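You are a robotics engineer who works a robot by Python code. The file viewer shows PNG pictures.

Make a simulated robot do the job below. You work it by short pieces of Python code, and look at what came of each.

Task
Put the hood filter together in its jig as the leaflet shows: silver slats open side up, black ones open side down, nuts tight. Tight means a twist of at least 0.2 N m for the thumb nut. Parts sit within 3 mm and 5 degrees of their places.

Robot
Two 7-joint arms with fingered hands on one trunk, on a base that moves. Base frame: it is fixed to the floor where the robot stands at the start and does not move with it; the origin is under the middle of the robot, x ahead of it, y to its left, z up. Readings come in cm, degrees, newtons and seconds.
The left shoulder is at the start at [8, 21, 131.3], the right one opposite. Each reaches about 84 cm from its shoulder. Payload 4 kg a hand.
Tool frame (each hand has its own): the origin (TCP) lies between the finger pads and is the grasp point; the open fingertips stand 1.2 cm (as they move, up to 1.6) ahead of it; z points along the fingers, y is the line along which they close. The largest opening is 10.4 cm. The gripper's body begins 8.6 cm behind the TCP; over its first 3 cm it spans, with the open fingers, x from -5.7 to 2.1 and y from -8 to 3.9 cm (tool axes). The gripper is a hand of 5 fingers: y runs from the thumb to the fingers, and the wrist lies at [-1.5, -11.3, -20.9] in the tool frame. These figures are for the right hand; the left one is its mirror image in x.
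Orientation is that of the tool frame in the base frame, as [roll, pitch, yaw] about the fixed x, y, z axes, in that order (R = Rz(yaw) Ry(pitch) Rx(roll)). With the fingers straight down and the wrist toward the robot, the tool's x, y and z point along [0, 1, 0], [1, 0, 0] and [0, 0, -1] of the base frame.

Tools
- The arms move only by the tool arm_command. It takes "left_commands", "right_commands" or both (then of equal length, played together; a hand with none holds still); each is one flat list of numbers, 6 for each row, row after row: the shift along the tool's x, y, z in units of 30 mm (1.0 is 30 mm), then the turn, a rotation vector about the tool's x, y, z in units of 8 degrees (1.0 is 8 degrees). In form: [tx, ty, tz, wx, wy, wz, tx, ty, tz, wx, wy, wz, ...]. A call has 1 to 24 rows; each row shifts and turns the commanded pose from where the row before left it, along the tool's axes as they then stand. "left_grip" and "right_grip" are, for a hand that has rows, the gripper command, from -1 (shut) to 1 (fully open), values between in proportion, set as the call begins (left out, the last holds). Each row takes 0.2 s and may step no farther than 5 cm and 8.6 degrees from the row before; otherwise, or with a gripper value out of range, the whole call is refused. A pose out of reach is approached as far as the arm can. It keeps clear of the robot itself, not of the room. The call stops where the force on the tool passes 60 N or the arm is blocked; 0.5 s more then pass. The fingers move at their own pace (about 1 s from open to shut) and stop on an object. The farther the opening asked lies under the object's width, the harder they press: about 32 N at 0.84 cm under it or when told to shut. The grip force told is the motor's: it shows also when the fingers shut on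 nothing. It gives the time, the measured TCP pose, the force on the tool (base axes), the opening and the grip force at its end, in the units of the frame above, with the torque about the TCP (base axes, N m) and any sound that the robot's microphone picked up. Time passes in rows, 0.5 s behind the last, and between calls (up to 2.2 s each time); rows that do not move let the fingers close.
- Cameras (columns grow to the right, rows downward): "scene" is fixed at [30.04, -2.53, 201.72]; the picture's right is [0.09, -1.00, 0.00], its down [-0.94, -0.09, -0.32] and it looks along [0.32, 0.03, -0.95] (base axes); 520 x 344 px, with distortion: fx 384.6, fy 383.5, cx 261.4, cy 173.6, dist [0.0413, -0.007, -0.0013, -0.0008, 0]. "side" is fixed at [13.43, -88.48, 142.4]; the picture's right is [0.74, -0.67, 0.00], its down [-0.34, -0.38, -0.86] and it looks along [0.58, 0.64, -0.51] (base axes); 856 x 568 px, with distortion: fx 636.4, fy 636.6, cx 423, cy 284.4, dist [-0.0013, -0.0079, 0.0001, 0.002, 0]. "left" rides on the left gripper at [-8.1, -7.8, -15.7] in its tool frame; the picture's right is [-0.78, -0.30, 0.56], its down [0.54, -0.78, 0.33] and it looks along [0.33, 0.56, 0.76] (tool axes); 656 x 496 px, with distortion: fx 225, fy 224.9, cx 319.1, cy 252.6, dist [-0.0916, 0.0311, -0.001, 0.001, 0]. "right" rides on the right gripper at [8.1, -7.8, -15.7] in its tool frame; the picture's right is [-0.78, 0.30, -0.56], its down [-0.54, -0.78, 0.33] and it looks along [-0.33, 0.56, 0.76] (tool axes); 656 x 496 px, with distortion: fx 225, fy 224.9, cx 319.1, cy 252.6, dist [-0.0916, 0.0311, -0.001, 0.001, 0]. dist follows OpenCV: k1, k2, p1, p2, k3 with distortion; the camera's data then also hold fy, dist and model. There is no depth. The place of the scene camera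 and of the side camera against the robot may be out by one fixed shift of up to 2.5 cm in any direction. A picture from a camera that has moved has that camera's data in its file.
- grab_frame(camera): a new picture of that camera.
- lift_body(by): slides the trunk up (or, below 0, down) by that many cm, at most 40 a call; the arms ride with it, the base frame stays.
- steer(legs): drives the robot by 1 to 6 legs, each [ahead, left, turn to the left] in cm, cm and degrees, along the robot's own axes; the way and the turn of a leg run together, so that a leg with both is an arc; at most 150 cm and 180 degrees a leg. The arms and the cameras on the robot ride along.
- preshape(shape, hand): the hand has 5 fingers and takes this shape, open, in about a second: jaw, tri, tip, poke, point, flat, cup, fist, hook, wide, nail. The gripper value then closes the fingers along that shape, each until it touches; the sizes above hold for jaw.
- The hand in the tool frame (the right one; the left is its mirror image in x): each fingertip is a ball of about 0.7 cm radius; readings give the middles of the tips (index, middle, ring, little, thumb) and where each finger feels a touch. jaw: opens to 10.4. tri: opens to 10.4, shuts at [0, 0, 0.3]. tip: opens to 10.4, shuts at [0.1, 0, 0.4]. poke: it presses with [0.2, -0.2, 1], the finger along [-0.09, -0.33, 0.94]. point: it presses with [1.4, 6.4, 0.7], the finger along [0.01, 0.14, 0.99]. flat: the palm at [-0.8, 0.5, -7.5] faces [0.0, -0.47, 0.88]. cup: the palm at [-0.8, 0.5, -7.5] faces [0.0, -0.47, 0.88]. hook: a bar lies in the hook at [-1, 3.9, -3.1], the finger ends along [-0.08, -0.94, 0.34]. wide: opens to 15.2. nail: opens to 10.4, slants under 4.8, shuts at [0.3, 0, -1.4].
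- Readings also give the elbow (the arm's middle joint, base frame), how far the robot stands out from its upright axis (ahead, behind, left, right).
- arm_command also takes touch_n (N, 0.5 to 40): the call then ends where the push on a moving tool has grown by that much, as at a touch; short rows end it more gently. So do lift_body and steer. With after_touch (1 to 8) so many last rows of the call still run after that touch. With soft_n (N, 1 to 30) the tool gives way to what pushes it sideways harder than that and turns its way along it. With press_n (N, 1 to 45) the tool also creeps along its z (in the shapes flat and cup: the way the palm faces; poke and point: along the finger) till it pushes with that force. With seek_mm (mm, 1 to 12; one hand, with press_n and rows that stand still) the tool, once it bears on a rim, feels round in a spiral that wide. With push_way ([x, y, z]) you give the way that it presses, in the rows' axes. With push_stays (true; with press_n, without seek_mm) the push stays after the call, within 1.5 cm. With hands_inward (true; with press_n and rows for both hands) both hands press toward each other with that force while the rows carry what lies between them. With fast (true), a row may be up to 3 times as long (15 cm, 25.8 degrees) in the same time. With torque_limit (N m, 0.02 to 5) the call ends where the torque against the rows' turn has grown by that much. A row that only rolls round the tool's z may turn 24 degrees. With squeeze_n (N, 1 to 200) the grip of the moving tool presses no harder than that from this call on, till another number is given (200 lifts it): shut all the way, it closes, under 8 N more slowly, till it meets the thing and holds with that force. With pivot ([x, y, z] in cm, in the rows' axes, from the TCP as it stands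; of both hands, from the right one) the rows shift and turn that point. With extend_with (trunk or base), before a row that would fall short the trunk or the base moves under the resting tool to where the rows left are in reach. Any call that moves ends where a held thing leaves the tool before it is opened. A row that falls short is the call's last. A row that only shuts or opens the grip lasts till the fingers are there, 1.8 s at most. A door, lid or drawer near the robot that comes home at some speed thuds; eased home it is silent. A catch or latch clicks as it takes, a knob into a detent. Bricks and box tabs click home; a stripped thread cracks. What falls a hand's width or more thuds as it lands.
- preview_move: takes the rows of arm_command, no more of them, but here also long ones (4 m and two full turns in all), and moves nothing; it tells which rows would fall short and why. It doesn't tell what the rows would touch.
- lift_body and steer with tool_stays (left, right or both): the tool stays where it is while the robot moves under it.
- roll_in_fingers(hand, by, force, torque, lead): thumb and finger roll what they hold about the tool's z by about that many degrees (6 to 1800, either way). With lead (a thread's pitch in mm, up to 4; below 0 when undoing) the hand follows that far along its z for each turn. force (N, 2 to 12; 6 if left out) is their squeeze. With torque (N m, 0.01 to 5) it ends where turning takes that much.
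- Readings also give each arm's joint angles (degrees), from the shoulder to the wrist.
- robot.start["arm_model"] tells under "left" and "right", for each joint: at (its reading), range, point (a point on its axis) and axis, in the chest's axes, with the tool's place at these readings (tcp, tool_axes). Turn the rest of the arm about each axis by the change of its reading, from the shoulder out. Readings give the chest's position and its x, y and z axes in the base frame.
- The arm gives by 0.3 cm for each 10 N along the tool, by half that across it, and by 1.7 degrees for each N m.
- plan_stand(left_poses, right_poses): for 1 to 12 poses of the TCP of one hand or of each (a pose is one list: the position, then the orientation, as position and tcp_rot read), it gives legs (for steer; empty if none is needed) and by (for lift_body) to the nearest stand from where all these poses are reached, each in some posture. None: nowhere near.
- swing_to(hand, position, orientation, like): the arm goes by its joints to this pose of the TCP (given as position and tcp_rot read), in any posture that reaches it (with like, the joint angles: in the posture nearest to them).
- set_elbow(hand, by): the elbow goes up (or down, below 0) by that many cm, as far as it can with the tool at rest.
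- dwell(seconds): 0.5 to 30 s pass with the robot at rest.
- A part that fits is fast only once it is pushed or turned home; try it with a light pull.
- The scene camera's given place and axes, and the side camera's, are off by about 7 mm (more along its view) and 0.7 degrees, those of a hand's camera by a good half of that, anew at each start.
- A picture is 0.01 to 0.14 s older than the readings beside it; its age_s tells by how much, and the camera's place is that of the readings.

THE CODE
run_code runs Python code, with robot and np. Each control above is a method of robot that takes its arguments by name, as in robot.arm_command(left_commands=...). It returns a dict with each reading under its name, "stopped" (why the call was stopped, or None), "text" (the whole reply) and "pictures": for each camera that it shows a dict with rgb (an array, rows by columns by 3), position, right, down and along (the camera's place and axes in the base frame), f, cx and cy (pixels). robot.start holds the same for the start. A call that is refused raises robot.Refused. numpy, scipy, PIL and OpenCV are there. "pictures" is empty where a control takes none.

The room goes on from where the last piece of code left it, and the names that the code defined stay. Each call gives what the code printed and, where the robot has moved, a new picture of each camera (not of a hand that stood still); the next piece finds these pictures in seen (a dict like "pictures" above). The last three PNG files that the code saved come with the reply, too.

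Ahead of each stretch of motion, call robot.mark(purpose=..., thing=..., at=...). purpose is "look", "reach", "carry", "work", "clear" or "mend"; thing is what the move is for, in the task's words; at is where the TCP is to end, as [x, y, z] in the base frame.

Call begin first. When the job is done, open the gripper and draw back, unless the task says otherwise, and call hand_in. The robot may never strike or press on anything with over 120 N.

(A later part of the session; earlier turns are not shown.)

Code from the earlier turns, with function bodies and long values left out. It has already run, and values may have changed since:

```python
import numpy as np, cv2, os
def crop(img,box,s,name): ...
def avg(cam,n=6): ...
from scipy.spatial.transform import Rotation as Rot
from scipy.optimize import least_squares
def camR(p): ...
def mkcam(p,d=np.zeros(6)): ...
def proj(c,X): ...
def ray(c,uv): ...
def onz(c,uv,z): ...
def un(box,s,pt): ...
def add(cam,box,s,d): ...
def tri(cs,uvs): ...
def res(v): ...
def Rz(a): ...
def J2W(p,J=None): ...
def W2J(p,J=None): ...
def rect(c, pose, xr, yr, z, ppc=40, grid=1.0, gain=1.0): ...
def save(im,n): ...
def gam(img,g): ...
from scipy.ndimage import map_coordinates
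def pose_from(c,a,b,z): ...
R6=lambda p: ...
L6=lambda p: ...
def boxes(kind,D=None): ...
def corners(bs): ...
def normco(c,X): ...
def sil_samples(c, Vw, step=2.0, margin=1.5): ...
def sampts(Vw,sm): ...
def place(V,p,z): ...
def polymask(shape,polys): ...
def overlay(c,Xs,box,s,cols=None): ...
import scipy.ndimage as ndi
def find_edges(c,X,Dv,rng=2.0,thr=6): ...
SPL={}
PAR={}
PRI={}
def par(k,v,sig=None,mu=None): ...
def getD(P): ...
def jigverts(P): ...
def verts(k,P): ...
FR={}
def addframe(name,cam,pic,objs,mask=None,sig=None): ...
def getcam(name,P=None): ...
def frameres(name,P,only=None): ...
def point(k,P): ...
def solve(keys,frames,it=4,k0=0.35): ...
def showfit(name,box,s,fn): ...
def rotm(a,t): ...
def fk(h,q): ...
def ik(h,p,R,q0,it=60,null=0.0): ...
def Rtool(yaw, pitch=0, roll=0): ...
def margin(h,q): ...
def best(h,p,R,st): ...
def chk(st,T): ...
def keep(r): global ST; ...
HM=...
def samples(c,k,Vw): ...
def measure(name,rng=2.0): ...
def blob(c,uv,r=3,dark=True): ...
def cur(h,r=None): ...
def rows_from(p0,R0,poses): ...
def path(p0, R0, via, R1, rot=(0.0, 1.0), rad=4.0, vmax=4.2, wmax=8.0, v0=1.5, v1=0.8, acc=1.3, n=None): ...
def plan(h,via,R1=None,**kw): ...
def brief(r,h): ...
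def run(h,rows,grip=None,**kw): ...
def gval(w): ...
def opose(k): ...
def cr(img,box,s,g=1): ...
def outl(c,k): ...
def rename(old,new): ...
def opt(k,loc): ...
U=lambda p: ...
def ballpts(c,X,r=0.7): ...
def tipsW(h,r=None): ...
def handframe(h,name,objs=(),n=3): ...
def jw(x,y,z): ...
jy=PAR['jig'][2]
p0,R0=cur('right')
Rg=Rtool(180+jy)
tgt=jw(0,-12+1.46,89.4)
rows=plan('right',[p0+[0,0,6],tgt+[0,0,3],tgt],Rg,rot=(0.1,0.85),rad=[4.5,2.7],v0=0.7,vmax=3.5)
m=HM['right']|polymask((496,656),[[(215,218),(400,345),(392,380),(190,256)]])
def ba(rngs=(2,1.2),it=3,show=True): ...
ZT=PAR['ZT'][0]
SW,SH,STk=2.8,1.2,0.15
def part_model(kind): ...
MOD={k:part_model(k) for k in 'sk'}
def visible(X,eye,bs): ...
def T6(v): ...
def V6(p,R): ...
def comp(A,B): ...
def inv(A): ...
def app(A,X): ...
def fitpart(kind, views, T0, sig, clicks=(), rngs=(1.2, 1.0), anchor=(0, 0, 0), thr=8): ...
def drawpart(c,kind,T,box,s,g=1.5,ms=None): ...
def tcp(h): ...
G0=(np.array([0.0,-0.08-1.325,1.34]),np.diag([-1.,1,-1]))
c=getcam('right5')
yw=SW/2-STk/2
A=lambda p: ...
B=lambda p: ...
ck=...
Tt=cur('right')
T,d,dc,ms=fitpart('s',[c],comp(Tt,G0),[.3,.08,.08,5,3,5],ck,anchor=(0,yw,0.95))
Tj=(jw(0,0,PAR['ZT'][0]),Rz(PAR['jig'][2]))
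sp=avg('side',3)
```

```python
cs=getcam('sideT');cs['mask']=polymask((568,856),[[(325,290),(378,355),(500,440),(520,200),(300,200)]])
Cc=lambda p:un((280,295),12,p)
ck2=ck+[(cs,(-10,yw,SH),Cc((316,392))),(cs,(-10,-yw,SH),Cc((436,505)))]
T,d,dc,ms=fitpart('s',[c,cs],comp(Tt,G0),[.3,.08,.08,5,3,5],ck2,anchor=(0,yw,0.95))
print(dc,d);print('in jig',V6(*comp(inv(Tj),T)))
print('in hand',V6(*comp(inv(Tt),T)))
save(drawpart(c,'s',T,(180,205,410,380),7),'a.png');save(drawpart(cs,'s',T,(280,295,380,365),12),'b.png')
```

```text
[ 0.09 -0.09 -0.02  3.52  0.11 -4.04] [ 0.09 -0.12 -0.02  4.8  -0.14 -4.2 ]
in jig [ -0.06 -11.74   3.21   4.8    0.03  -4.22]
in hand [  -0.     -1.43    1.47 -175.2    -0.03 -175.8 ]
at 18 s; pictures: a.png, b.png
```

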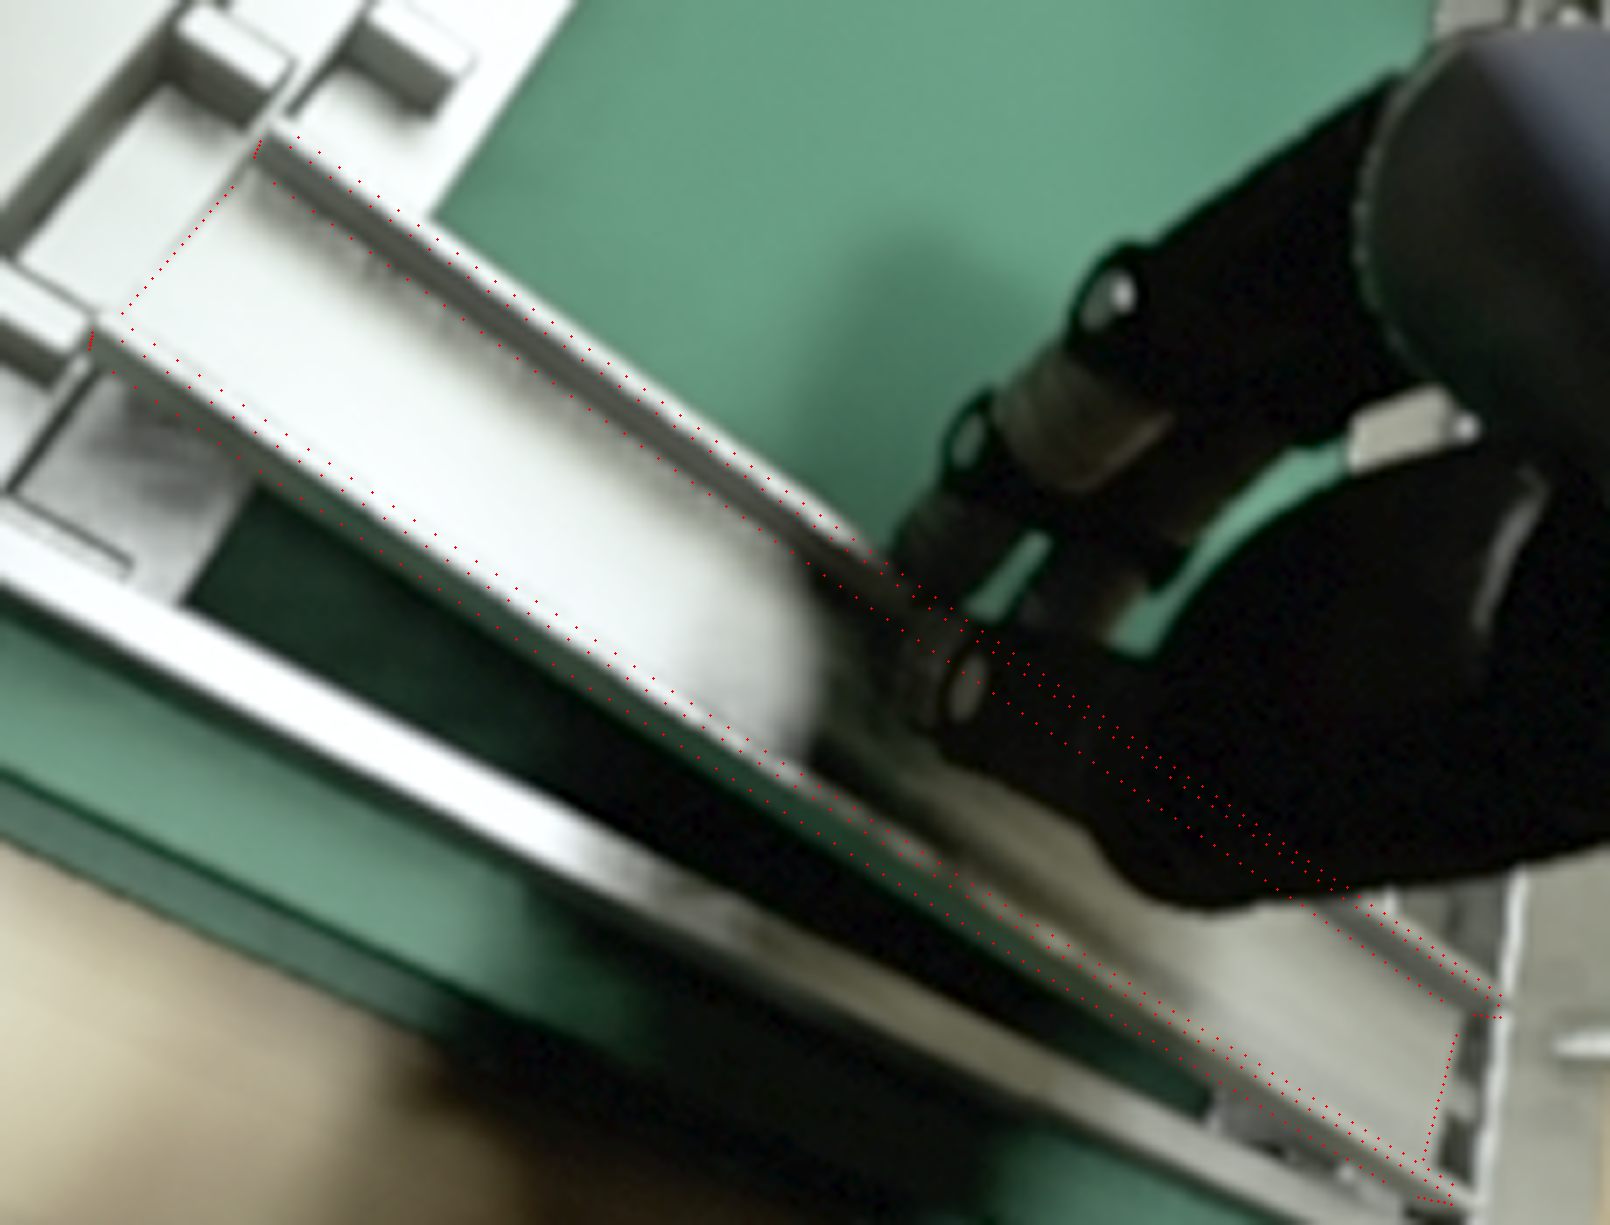

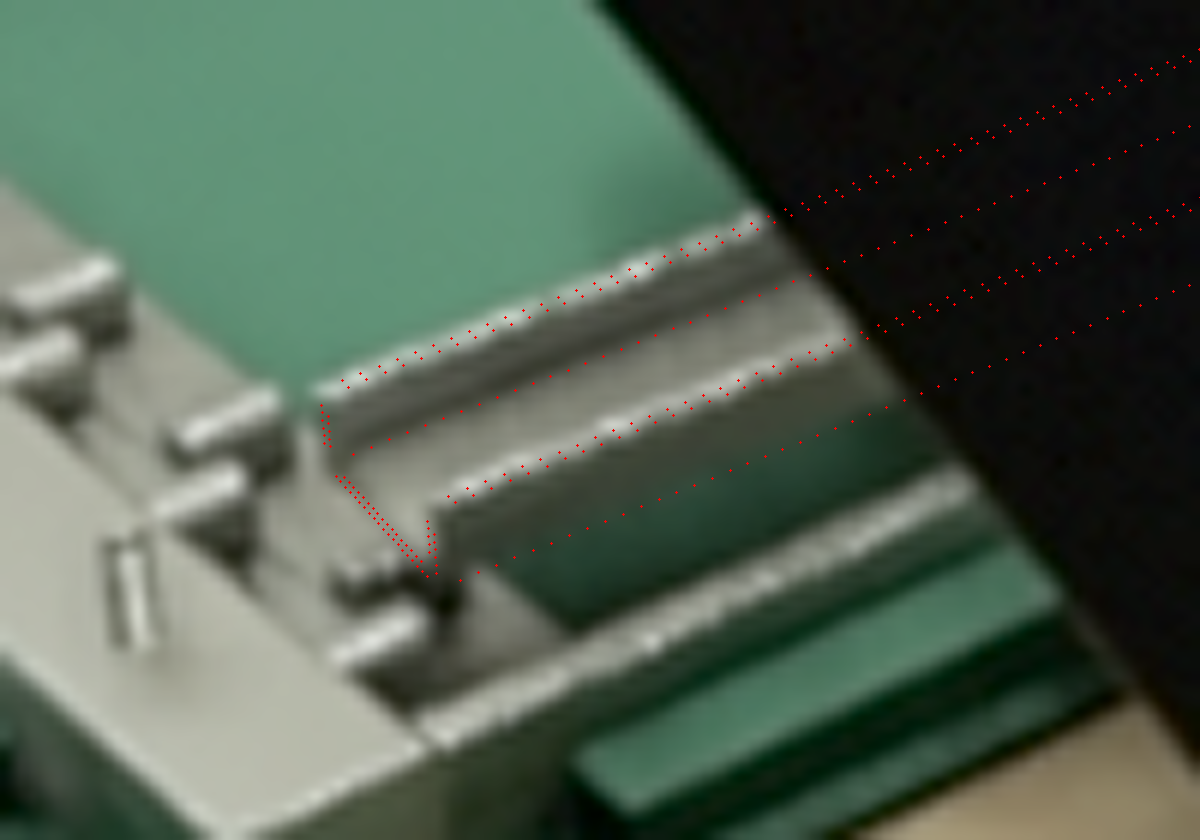

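```python
SH=1.12;MOD={k:part_model(k) for k in 'sk'}
ck2=[(a,(x[0],x[1],SH if x[2]>1 else x[2]),u) for a,x,u in ck2]
T,d,dc,ms=fitpart('s',[c,cs],comp(Tt,G0),[.3,.08,.1,5,3,5],ck2,anchor=(0,yw,0.95))
print(d,'in jig',V6(*comp(inv(Tj),T)))
G=comp(inv(Tt),T);print(V6(*G))
def seat(y,z,x=0,roll=0): return comp(Tj,T6([x,y,z,roll,0,0]))
def tool_for(Tp,G): return comp(Tp,inv(G))
p0,R0=cur('right');p1,R1=tool_for(seat(-12,1.95),G)
poses=path(p0,R0,[p1],R1,vmax=0.4,wmax=2,rot=(0,0.8))
print(len(poses))
r=run('right',rows_from(p0,R0,poses))
def look_held(h,name,kind,G,sig=(.1,.06,.06,1.5,1,1.5),side=None,jig=True):
    c=handframe(h,name,[],3); Tt=cur(h)
    views=[c]+([side] if side else [])
    T,d,dc,ms=fitpart(kind,views,comp(Tt,G),list(sig),rngs=(1.6,1.0))
    print('change',d,'in jig',V6(*comp(inv(Tj),T)),'n',[len(m[1]) for m in ms])
    return c,T,comp(inv(Tt),T)
c,T,G1=look_held('right','right6','s',G)
def jigpts():
    X=[]
    for sx in(-1,1):
        for y in np.arange(-14,14.1,.25): X+=[(sx*10.1,y,.9)]
        for yt in range(-14,15,4):
            for x in np.arange(8.7,10.1,.2): X+=[(sx*x,yt-.5,.9),(sx*x,yt+.5,.9)]
    return app(Tj,np.array(X))
im=drawpart(c,'s',T,(180,205,410,380),7);save(im,'a.png')
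c['rgb']=gam(c['rgb'],1.0);save(overlay(c,[jigpts()],(160,170,280,290),11),'b.png')
```

```text
[ 0.1  -0.12  0.    3.86 -0.17 -4.21] in jig [ -0.06 -11.76   3.25   3.86  -0.03  -4.23]
[  -0.     -1.45    1.42 -176.14    0.03 -175.79]
4
t 18.8 right [ 61.79 -20.14  88.2 ] [-176.4, -0.5, -177.6] F [0.1, -0.6, -1.0] T [0.06, -0.01, 0.02] w 0.0 gf 13.8 stop: None
  tips [[0.83, 0.52, 0.38], [-0.95, 0.4, 0.45], [-2.51, -0.37, -6.59], [-3.68, -0.55, -7.11], [-0.12, -0.68, 0.26]] q [35.8, 35.0, -87.6, 91.9, 57.2, -67.5, -42.7] elbow [47.18, -55.05, 106.52] chest [26.3, -22.21, 131.25]
   ["right joints allow a turn about the tool's z of: [210.0, -160.0]", 'right_touch: [[0.79, 0.1, 0.33], [-1.04, -0.03, 0.37], -, -, [-0.15, -0.18, 0.35]]']
change [-0.07 -0.01  0.06 -0.04 -0.88  0.09] in jig [ -0.04 -12.04   1.94   0.19  -0.68  -0.13] n [305]
at 19 s; pictures: scene, right, side, a.png, b.png
```

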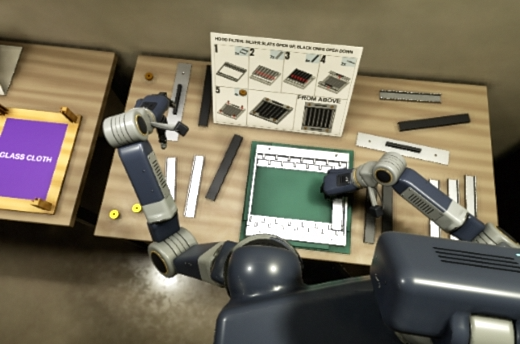

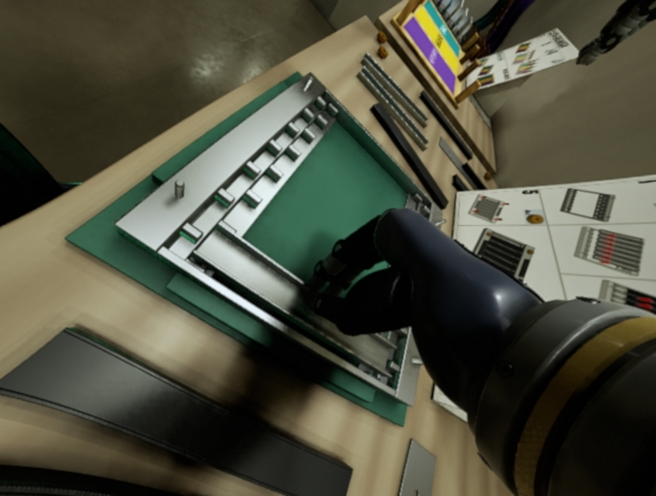

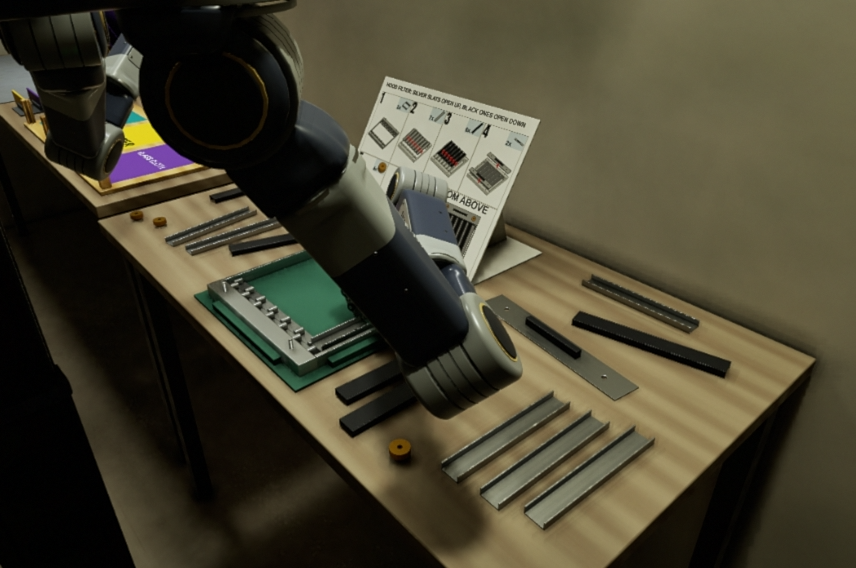

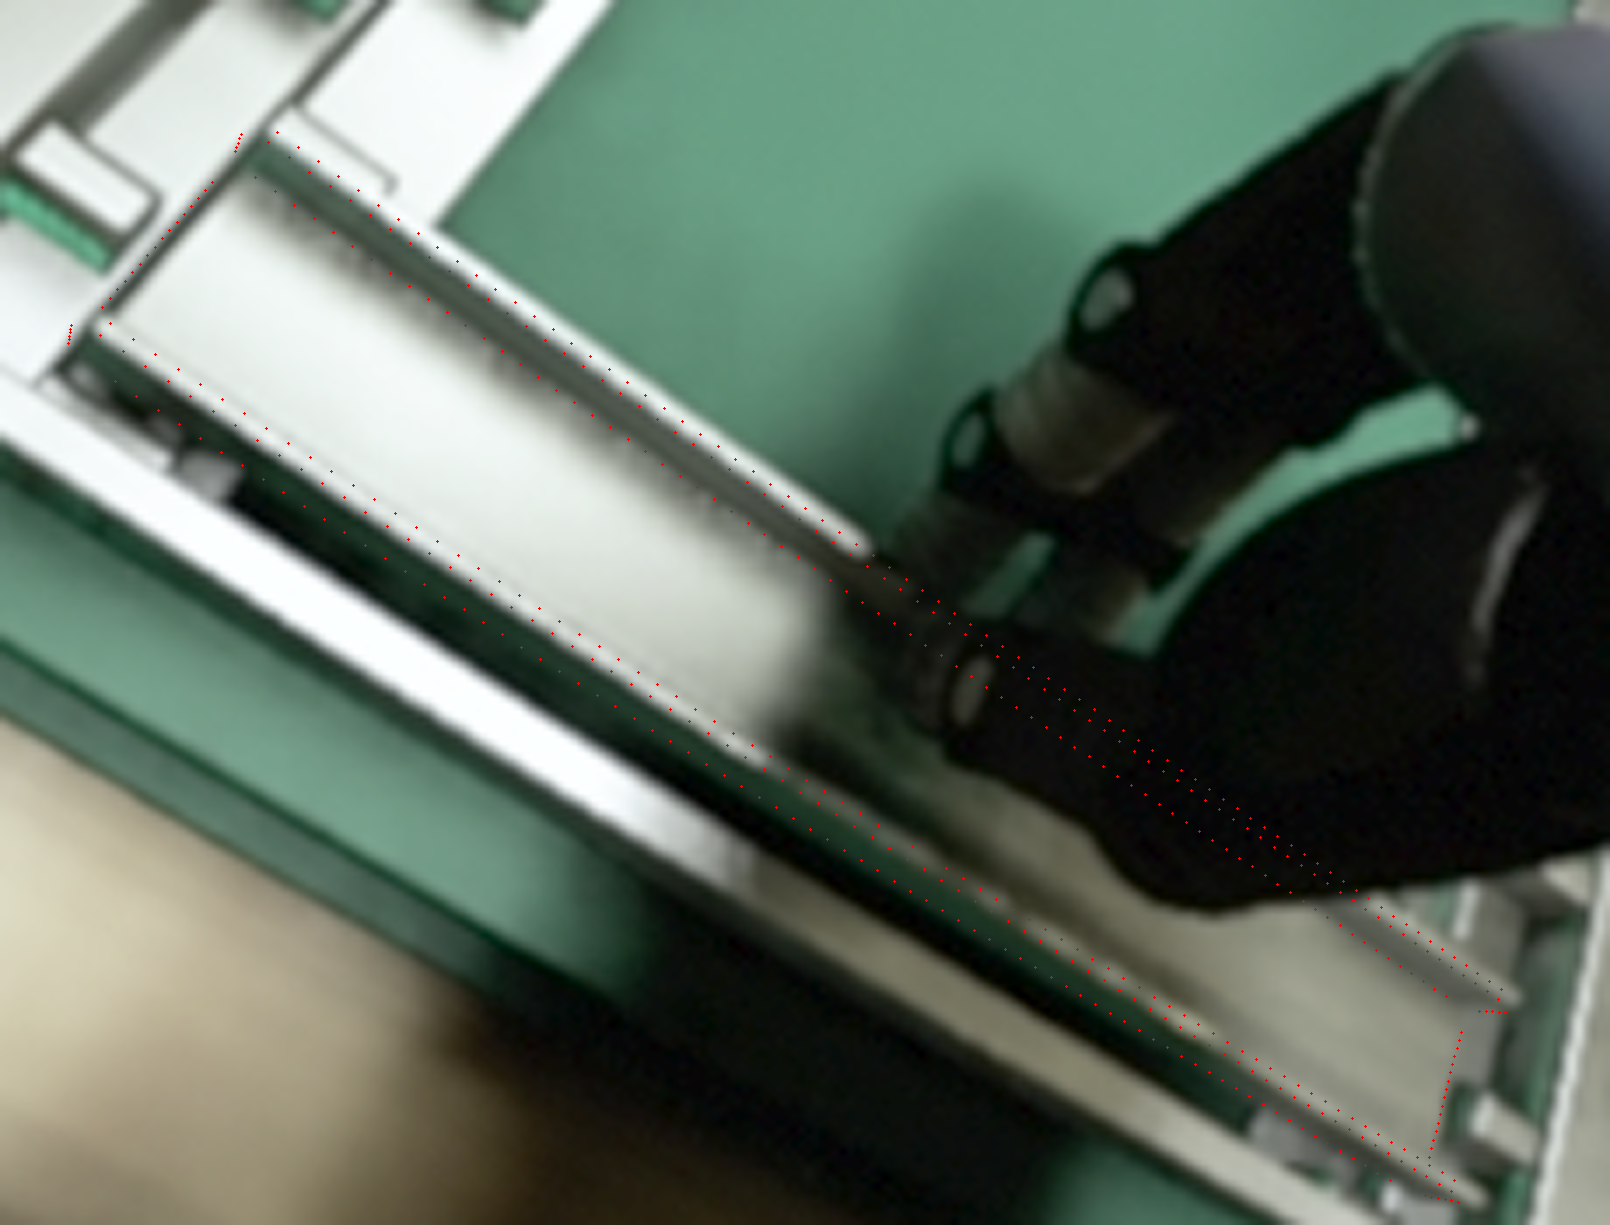

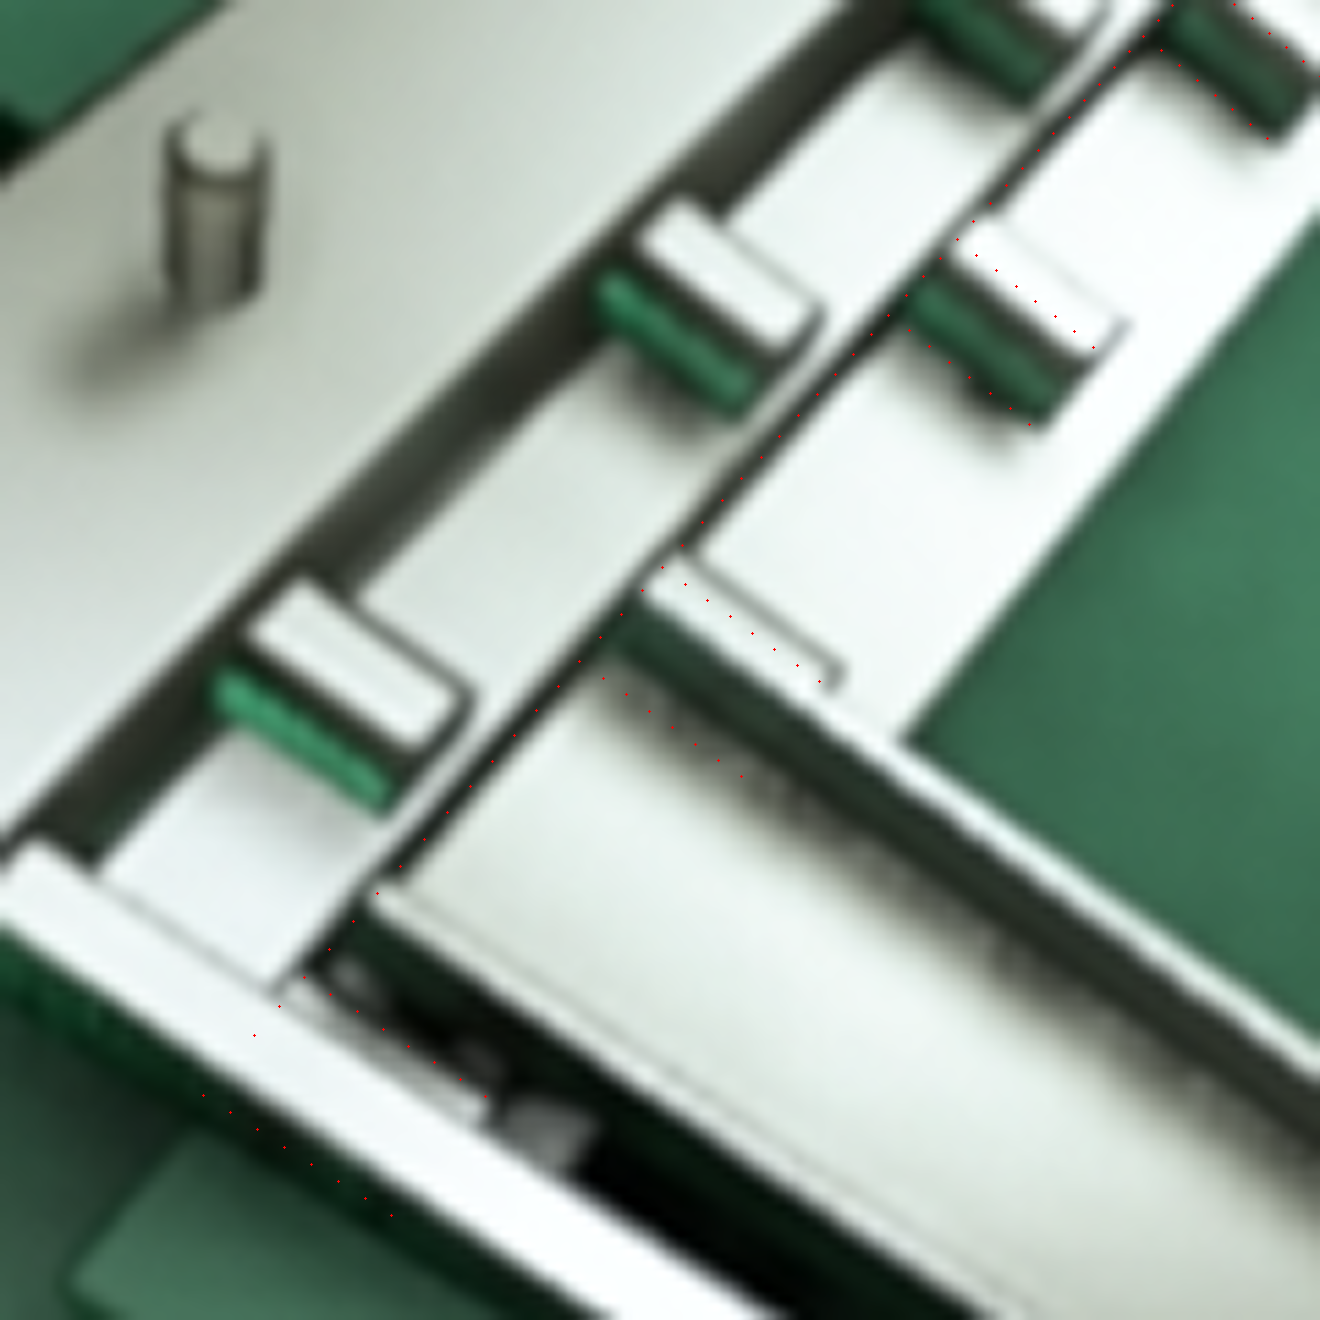

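```python
p0,R0=cur('right');ex=Tj[1][:,0];ey=Tj[1][:,1]
b=p0-0.06*ex+0.03*ey
poses=[(b+[0,0,-0.2],R0),(b+[0,0,-0.45],R0),(b+[0,0,-0.65],R0),(b+[0,0,-0.8],R0)]+[(b+[0,0,-0.8-0.09*i],R0) for i in range(1,8)]
r=run('right',rows_from(p0,R0,poses),touch_n=2.0)
c,T,G2=look_held('right','right7','s',G)
save(drawpart(c,'s',T,(180,205,410,380),7),'a.png')
```

```text
t 20.4 right [ 61.87 -20.09  87.45] [-176.4, -0.4, -177.6] F [-0.1, -2.4, 0.2] T [0.02, -0.01, 0.01] w 0.0 gf 14.0 stop: stopped in row 5 (right hand): the force on the tool changed by as much as was asked; the commanded pose now lies on the row's line, as far along as the tool got
  tips [[0.83, 0.52, 0.38], [-0.79, 0.43, 0.31], [-2.51, -0.37, -6.59], [-3.68, -0.55, -7.11], [-0.12, -0.68, 0.26]] q [36.0, 34.2, -88.1, 90.9, 56.7, -66.6, -43.5] elbow [46.6, -54.7, 106.38] chest [26.31, -22.26, 131.24]
   ["right joints allow a turn about the tool's z of: [210.0, -150.0]", "stopped in row 5 (right hand): the force on the tool changed by as much as was asked; the commanded pose now lies on the row's line, as far along as the tool got", 'right_touch: [[0.81, -0.04, 0.29], [-0.78, -0.17, 0.4], -, -, [-0.11, -0.29, 0.24]]']
change [-0.12 -0.05  0.02 -0.11 -0.84 -0.39] in jig [ -0.01 -12.03   1.14   0.13  -0.74  -0.61] n [250]
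at 20 s; pictures: scene, right, side, a.png
```

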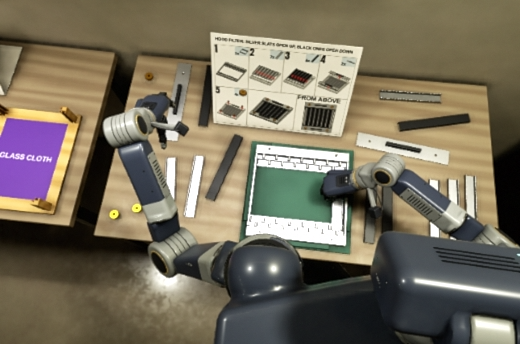

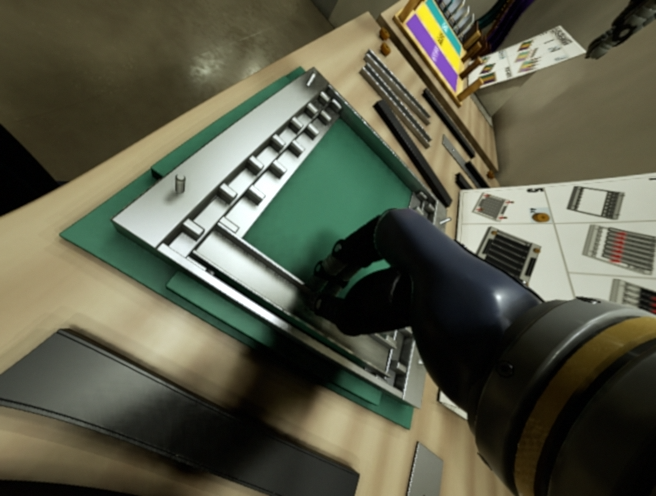

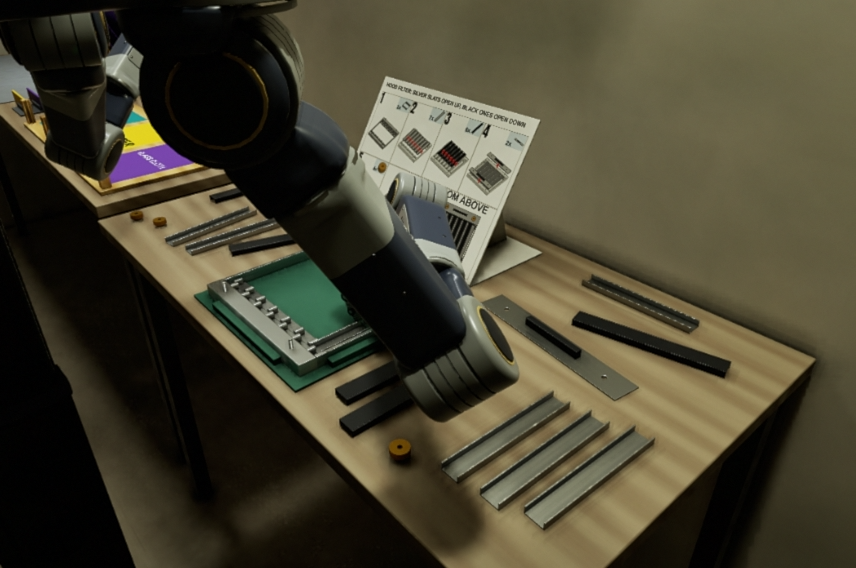

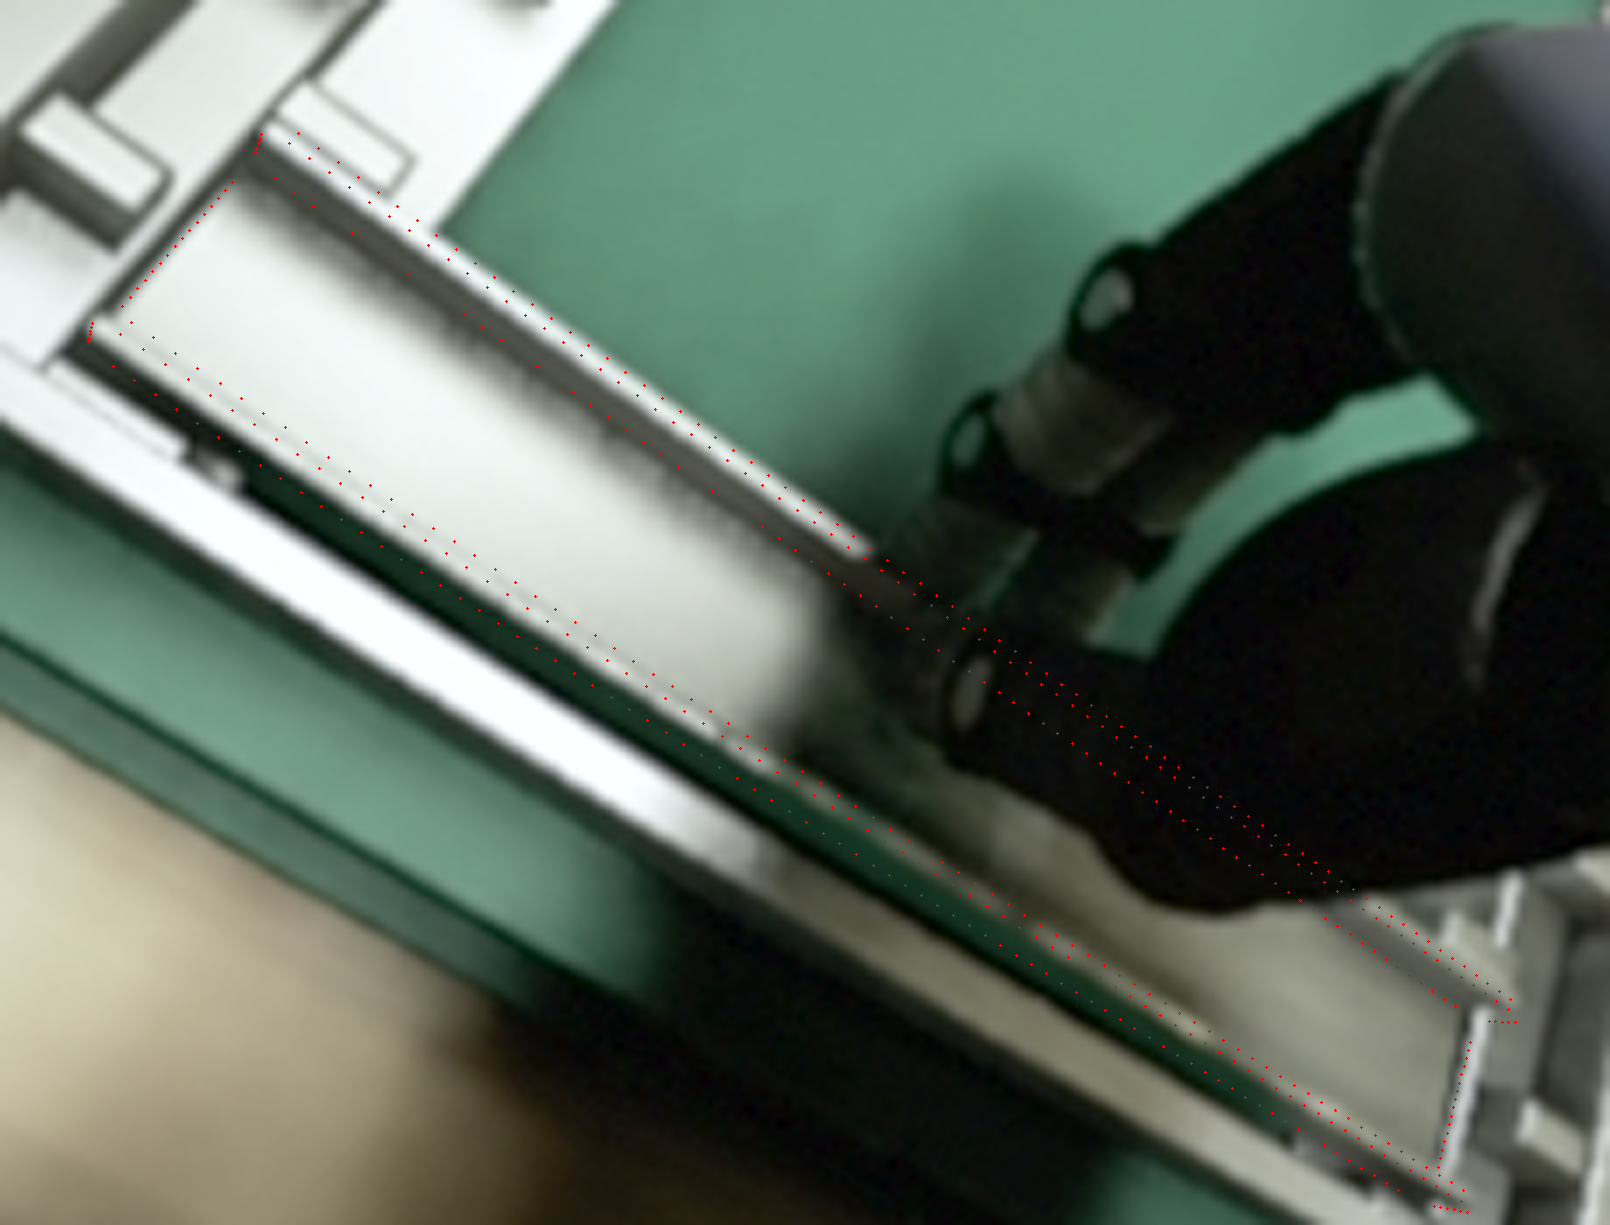

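```python
p0,R0=cur('right')
b=p0-0.09*ey
poses=[(b+[0,0,-0.08*i],R0) for i in range(1,8)]
r=run('right',rows_from(p0,R0,poses),touch_n=4.0)
c,T,G2=look_held('right','right8','s',G)
save(drawpart(c,'s',T,(180,205,410,380),7),'a.png')
```

```text
t 22.0 right [ 61.69 -20.19  87.29] [-176.4, -0.4, -177.6] F [1.0, -0.3, 0.3] T [0.01, -0.02, -0.01] w 0.0 gf 13.7 stop: stopped in row 5 (right hand): the force on the tool changed by as much as was asked; the commanded pose now lies on the row's line, as far along as the tool got
  tips [[0.83, 0.52, 0.38], [-0.9, 0.43, 0.39], [-2.51, -0.37, -6.59], [-3.68, -0.55, -7.11], [-0.12, -0.68, 0.26]] q [36.3, 34.0, -88.2, 90.8, 56.8, -66.5, -43.8] elbow [46.46, -54.54, 106.43] chest [26.29, -22.21, 131.24]
   ["right joints allow a turn about the tool's z of: [210.0, -150.0]", "stopped in row 5 (right hand): the force on the tool changed by as much as was asked; the commanded pose now lies on the row's line, as far along as the tool got", 'right_touch: [[0.75, 0.0, 0.33], [-0.85, -0.13, 0.36], -, -, [-0.17, -0.29, 0.29]]']
change [-0.08  0.11  0.    1.41 -0.6   0.05] in jig [ -0.14 -11.97   0.97   1.65  -0.5   -0.18] n [226]
at 22 s; pictures: scene, side, a.png
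```

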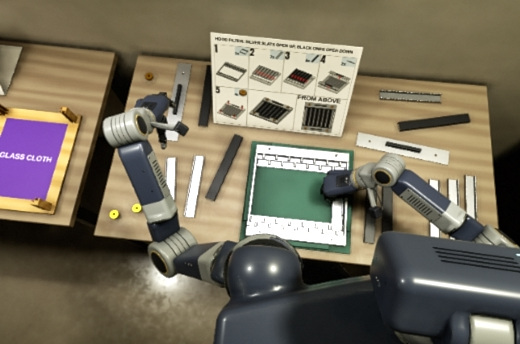

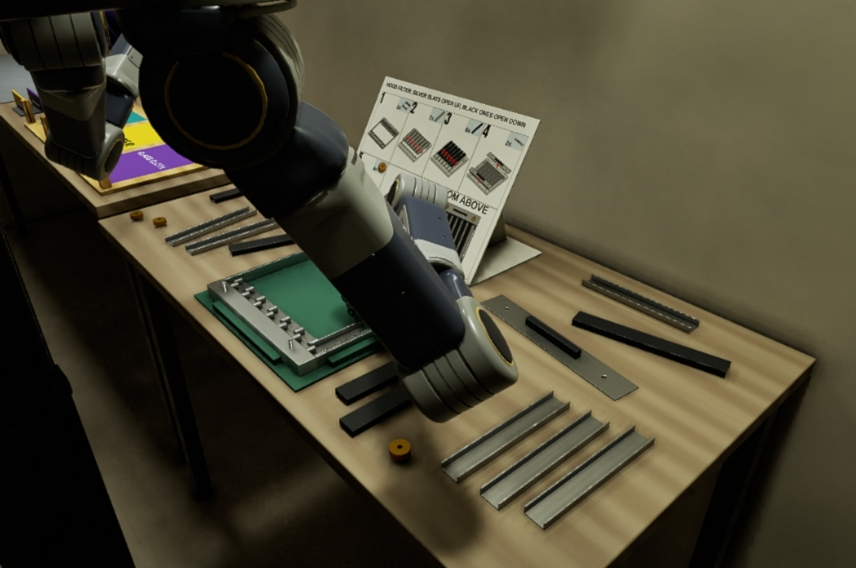

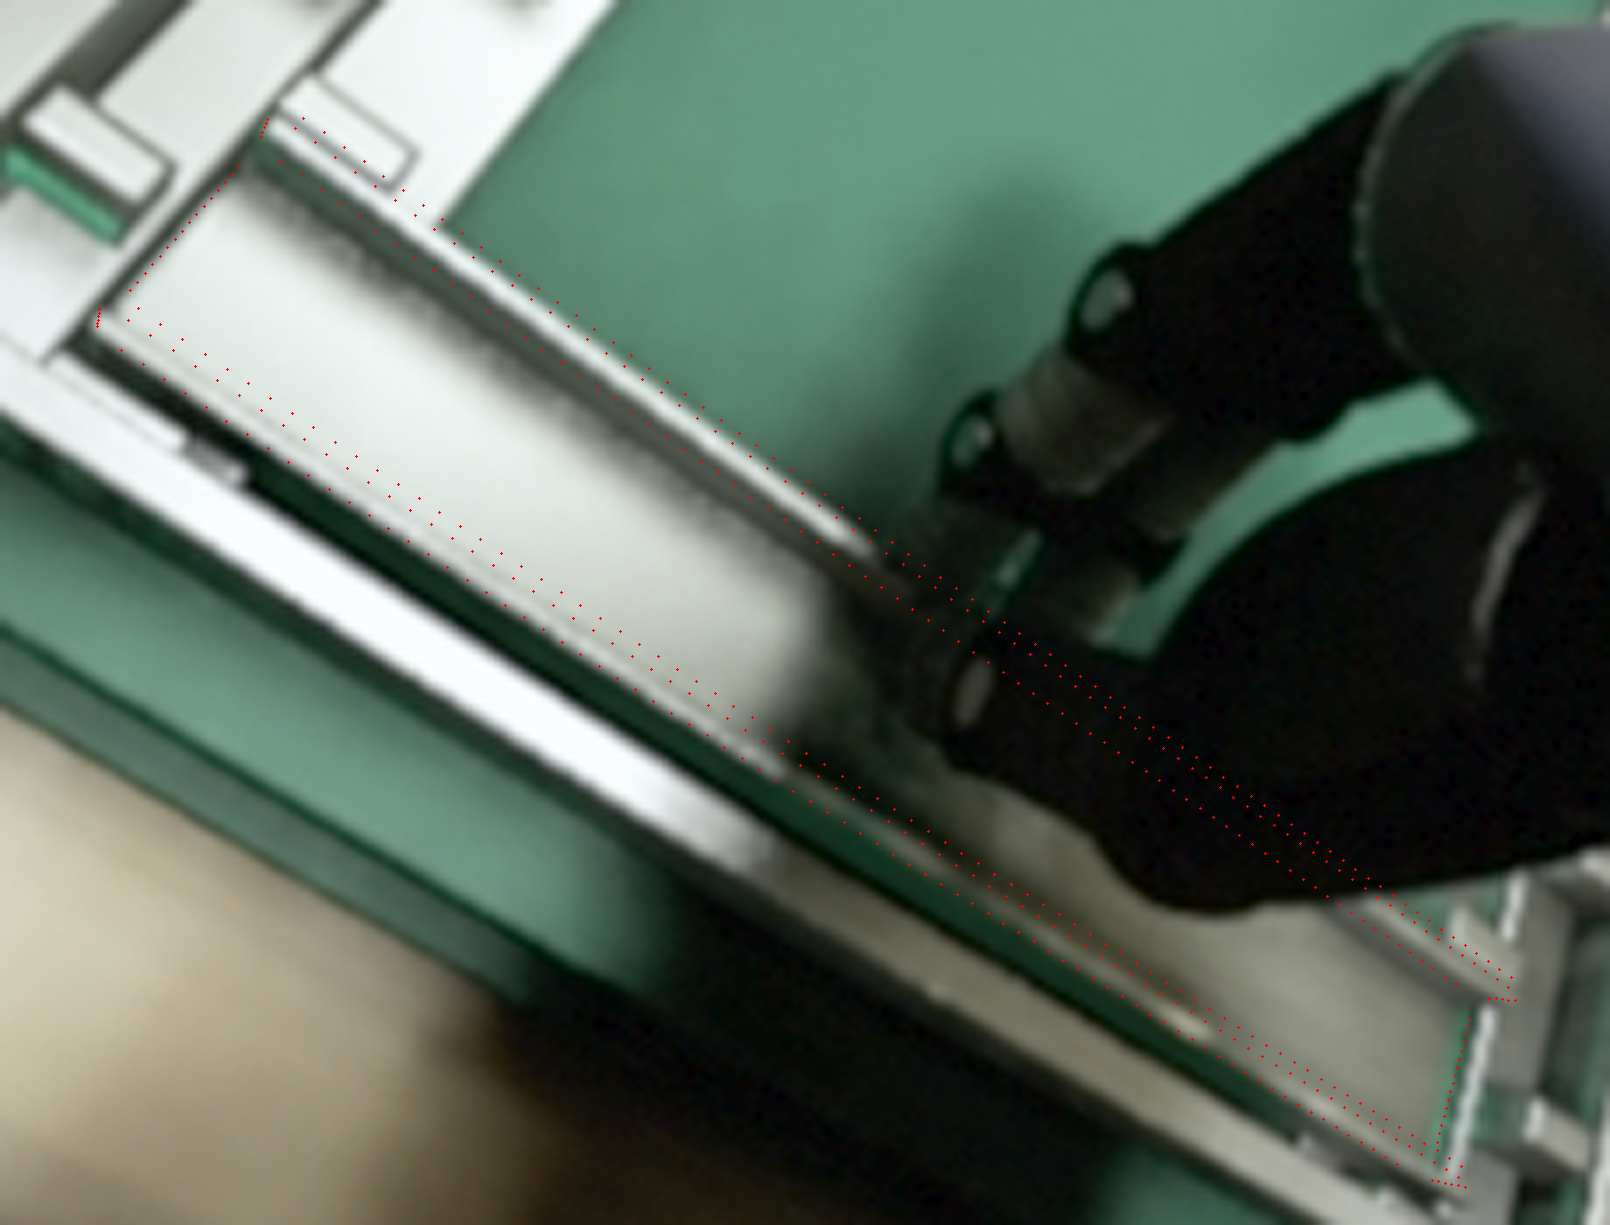

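```python
def part_model(kind):
    w=SW/2;t=STk;H=SH
    if kind=='s':
        L=10.0;bs=[(-L,L,-w,w,0,t),(-L,L,-w,-w+t,0,H),(-L,L,w-t,w,0,H)]
        # (y,z,direction to the brighter face in y,z)
        prof=[(-w,H,(1,0)),(-w+t,H,(-1,0)),(w-t,H,(1,0)),(w,H,(-1,0)),(-w+t,t,(1,0)),(w-t,t,(-1,0)),(-w,0,(0,-1)),(w,0,(0,-1))]
        ends=[((-w+.4,t),(w-.4,t),-1)]
    else:
        L=11.5;bs=[(-L,L,-w,w,H-t,H),(-L,L,-w,-w+t,0,H),(-L,L,w-t,w,0,H)]
        prof=[(-w,H,(-1,0)),(w,H,(1,0)),(-w,0,(0,-1)),(w,0,(0,-1))]
        ends=[((-w+.3,H),(w-.3,H),1)]
    X=[];Dv=[];Br=[];tag=[]
    for j,(y,z_,b) in enumerate(prof):
        for x in np.arange(-L+.3,L-.29,.25): X.append((x,y,z_));Dv.append((1,0,0));Br.append((0,b[0],b[1]));tag.append(j)
    for (a,b,sg) in ends:
        for sx in(-1,1):
            for l in np.linspace(0,1,16): X.append((sx*L,a[0]+l*(b[0]-a[0]),a[1]));Dv.append((0,1,0));Br.append((sx*sg,0,0));tag.append(10)
    return np.array(X,float),np.array(Dv,float),np.array(bs,float),np.array(Br,float),np.array(tag)
MOD2={k:part_model(k) for k in 'sk'}
def profiles(c,X,Dv,Br,rng):
    u=proj(c,X); tt=proj(c,X+1e-3*Dv)-u; tt/=np.linalg.norm(tt,axis=1,keepdims=True); nn=np.stack([tt[:,1],-tt[:,0]],1)
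    nn*=np.sign(((proj(c,X+1e-3*Br)-u)*nn).sum(1))[:,None]
    key=('g',id(c['rgb']))
    if key not in SPL: SPL[key]=(c['rgb'],ndi.spline_filter(c['rgb'].astype(np.float32).mean(2)))
    s=np.arange(-rng-0.75,rng+0.76,0.125); pr=0; u=np.nan_to_num(np.clip(u,-50,2000)); nn=np.nan_to_num(nn); tt=np.nan_to_num(tt)
    for o in(-1,0,1):
        q=u[:,None]+s[None,:,None]*nn[:,None]+o*tt[:,None]; pr=pr+map_coordinates(SPL[key][1],[q[...,1],q[...,0]],order=3,prefilter=False,mode='nearest')/3
    h,w=c['rgb'].shape[:2]; ok=(u[:,0]>3)&(u[:,0]<w-4)&(u[:,1]>3)&(u[:,1]<h-4)&(((X-c['t'])@c['R'])[:,2]>3)&(np.linalg.norm(normco(c,X),axis=1)<1.9)
    if c.get('mask') is not None:
        ui=np.clip(np.round(u).astype(int),0,[w-1,h-1]); ok&=~c['mask'][ui[:,1],ui[:,0]]
    return u,nn,ok,pr[:,8:]-pr[:,:-8],s[4:-4]
def pol_edges(c,X,Dv,Br,rng,thr=7):
    u,nn,ok,g,sg=profiles(c,X,Dv,Br,rng)
    pk=np.zeros_like(g,bool); pk[:,1:-1]=(g[:,1:-1]>=g[:,:-2])&(g[:,1:-1]>g[:,2:])&(g[:,1:-1]>thr)
    sc=np.sqrt(np.abs(g))*pk*np.exp(-0.5*(sg/(rng*0.9))**2); i=sc.argmax(1); r=np.arange(len(i)); ok&=sc[r,i]>0
    i=np.clip(i,1,len(sg)-2); a,b,cc=g[r,i-1],g[r,i],g[r,i+1]; off=sg[i]+0.125*np.clip(0.5*(a-cc)/(a-2*b+cc-1e-9),-1,1)
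    return u+off[:,None]*nn,nn,ok
def vis_model(kind,eye):
    X,Dv,bs,Br,tag=MOD2[kind]; v_=visible(X,eye,bs)
    if kind=='k':
        w=SW/2; near=np.sign(eye[1])
        if abs(eye[1])>w: v_&=~((tag<2)&(np.sign(X[:,1])==near))
        else: v_&=~((tag>=2)&(tag<4))
        v_&=~((tag==10)&(X[:,0]*np.sign(eye[0])>0)&(abs(eye[0])>11.5))
    else:
        v_&=~((tag>=6)&(tag<8)&(abs(eye[1])<SW/2+1))
    return v_
def fitpart(kind,views,T0,sig,clicks=(),rngs=(3,2,1.2,1.0),anchor=(0,0,0),d0=None,skip=()):
    X,Dv,bs,Br,tag=MOD2[kind]; an=np.array(anchor,float)
    def TT(d):
        R=Rot.from_rotvec(np.radians(d[3:])).as_matrix(); return comp(T0,(d[:3]+an-R@an,R))
    def rs(d,ms,wc,k0):
        T=TT(d); r=[d/np.array(sig)*0.5]
        for c,x,u in clicks: r.append((proj(c,app(T,x))-u)*wc)
        for c,x,u,nn,tg in ms:
            e=((proj(c,app(T,x))-u)*nn).sum(1); r.append(np.sign(e)*k0*np.sqrt(np.log1p((e/k0)**2))*np.where(tg==10,0.7,0.4))
        return np.concatenate(r)
    d=np.zeros(6) if d0 is None else np.array(d0,float)
    if clicks: d=least_squares(rs,d,args=([],1.,1)).x
    dc=d.copy(); ms=[]
    for rng in rngs:
        T=TT(d); ms=[]
        for c in views:
            v_=vis_model(kind,app(inv(T),c['t']))&~np.isin(tag,skip); u,nn,ok=pol_edges(c,app(T,X[v_]),Dv[v_]@T[1].T,Br[v_]@T[1].T,rng); ms.append((c,X[v_][ok],u[ok],nn[ok],tag[v_][ok]))
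        d=least_squares(rs,d,args=(ms,0.7,0.35*rng)).x
    return TT(d),d,dc,ms
def camof(name,mask=True):
    c=getcam(name); return c
yw=SW/2-STk/2
for nm in ['right5','right6','right7','right8']:
    c=getcam(nm);c['mask']=HM['right'];Tt=FR[nm]['tcp']
    T,d,dc,ms=fitpart('s',[c],comp(Tt,G),[.2,.08,.06,2,.5,3],anchor=(0,yw,.95),rngs=(2,1.2,1),skip=(6,7))
    print(nm,d,V6(*comp(inv(Tj),T)),len(ms[0][1]))
c=getcam('right4');c['mask']=HM['right']
def pregrasp_s(k,side):   # side +1: left wall (object +y)
    return place(np.array([0,side*(SW/2-STk/2),0]),PAR[k],0)+[0,0,86.42]
ps=pregrasp_s('s1',1)+[0,0.03,0]
p0,R0=cur('right');Rg=Rtool(180+PAR['s1'][2])
robot.mark(purpose='clear',thing='silver slat',at=[float(x) for x in p0+[0,0,4]])
r=run('right',[0]*6,gval(1.1))
robot.mark(purpose='reach',thing='silver slat',at=[float(x) for x in ps])
rows=plan('right',[p0+[0,0,5],ps+[0,0,5.5],ps+[0,0,2.2]],Rg,rot=(0.12,0.85),rad=[3.3,3.0],v0=0.7,vmax=4)
r=run('right',rows)
c=handframe('right','right9',['s2','k0','k1','bR'],3)
c['mask']=HM['right'];Tp=T6([*PAR['s1'][:2],ZT,0,0,PAR['s1'][2]])
T,d,dc,ms=fitpart('s',[c],Tp,[.5,.5,.02,.1,.05,2]);print(d,V6(*T))
save(drawpart(c,'s',T,(150,205,420,400),6),'a.png')
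sp=avg('side',3);crop(sp['rgb'],(240,280,420,385),8,'b.png')
```

```text
right5 [ 0.03 -0.01  0.03  0.39  0.03 -0.01] [ -0.03 -11.76   3.27   4.25  -0.    -4.24] 212
right6 [ 0.08 -0.01  0.05 -0.24 -0.14  0.31] [  0.12 -12.04   1.93  -0.     0.07   0.1 ] 234
right7 [-0.12 -0.11 -0.02 -0.75  0.38  0.53] [ -0.   -12.1    1.12  -0.51   0.49   0.31] 249
right8 [-0.07 -0.18  0.03 -1.14 -0.2   0.03] [ -0.13 -12.28   1.02  -0.9   -0.1   -0.18] 225
t 23.5 right [ 61.68 -20.21  87.27] [-176.4, -0.5, -177.6] F [-0.6, 0.3, -0.3] T [0.0, 0.01, -0.02] w 1.14 gf 0.1 stop: None
  tips [[0.9, 1.13, 0.38], [-0.89, 1.28, 0.38], [-2.42, -0.61, -5.79], [-3.56, -0.87, -6.39], [-0.01, -1.3, 0.32]] q [36.3, 34.0, -88.2, 90.8, 56.8, -66.5, -43.9] elbow [46.46, -54.54, 106.43] chest [26.29, -22.22, 131.25]
   ["right joints allow a turn about the tool's z of: [210.0, -150.0]", 'right_mean force: [0.2, -0.19, 0.16]']
t 26.2 right [ 60.55 -49.77  88.75] [-180.0, 0.1, 177.2] F [0.1, 0.6, -0.3] T [0.01, 0.01, 0.0] w 1.15 gf 0.1 stop: None
  tips [[0.9, 1.13, 0.38], [-0.92, 1.26, 0.46], [-2.46, -0.78, -5.58], [-3.58, -0.88, -6.25], [-0.01, -1.3, 0.32]] q [92.5, 43.3, -95.3, 91.4, 80.0, -84.6, -87.3] elbow [31.3, -64.08, 109.55] chest [26.22, -22.36, 131.27]
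   ["right joints allow a turn about the tool's z of: [60.0, -150.0]"]
[ 0.11 -0.04  0.    0.01  0.   -0.68] [ 60.41 -51.04  85.     0.01   0.    -3.53]
at 26 s; pictures: scene, right, side, a.png, b.png
```

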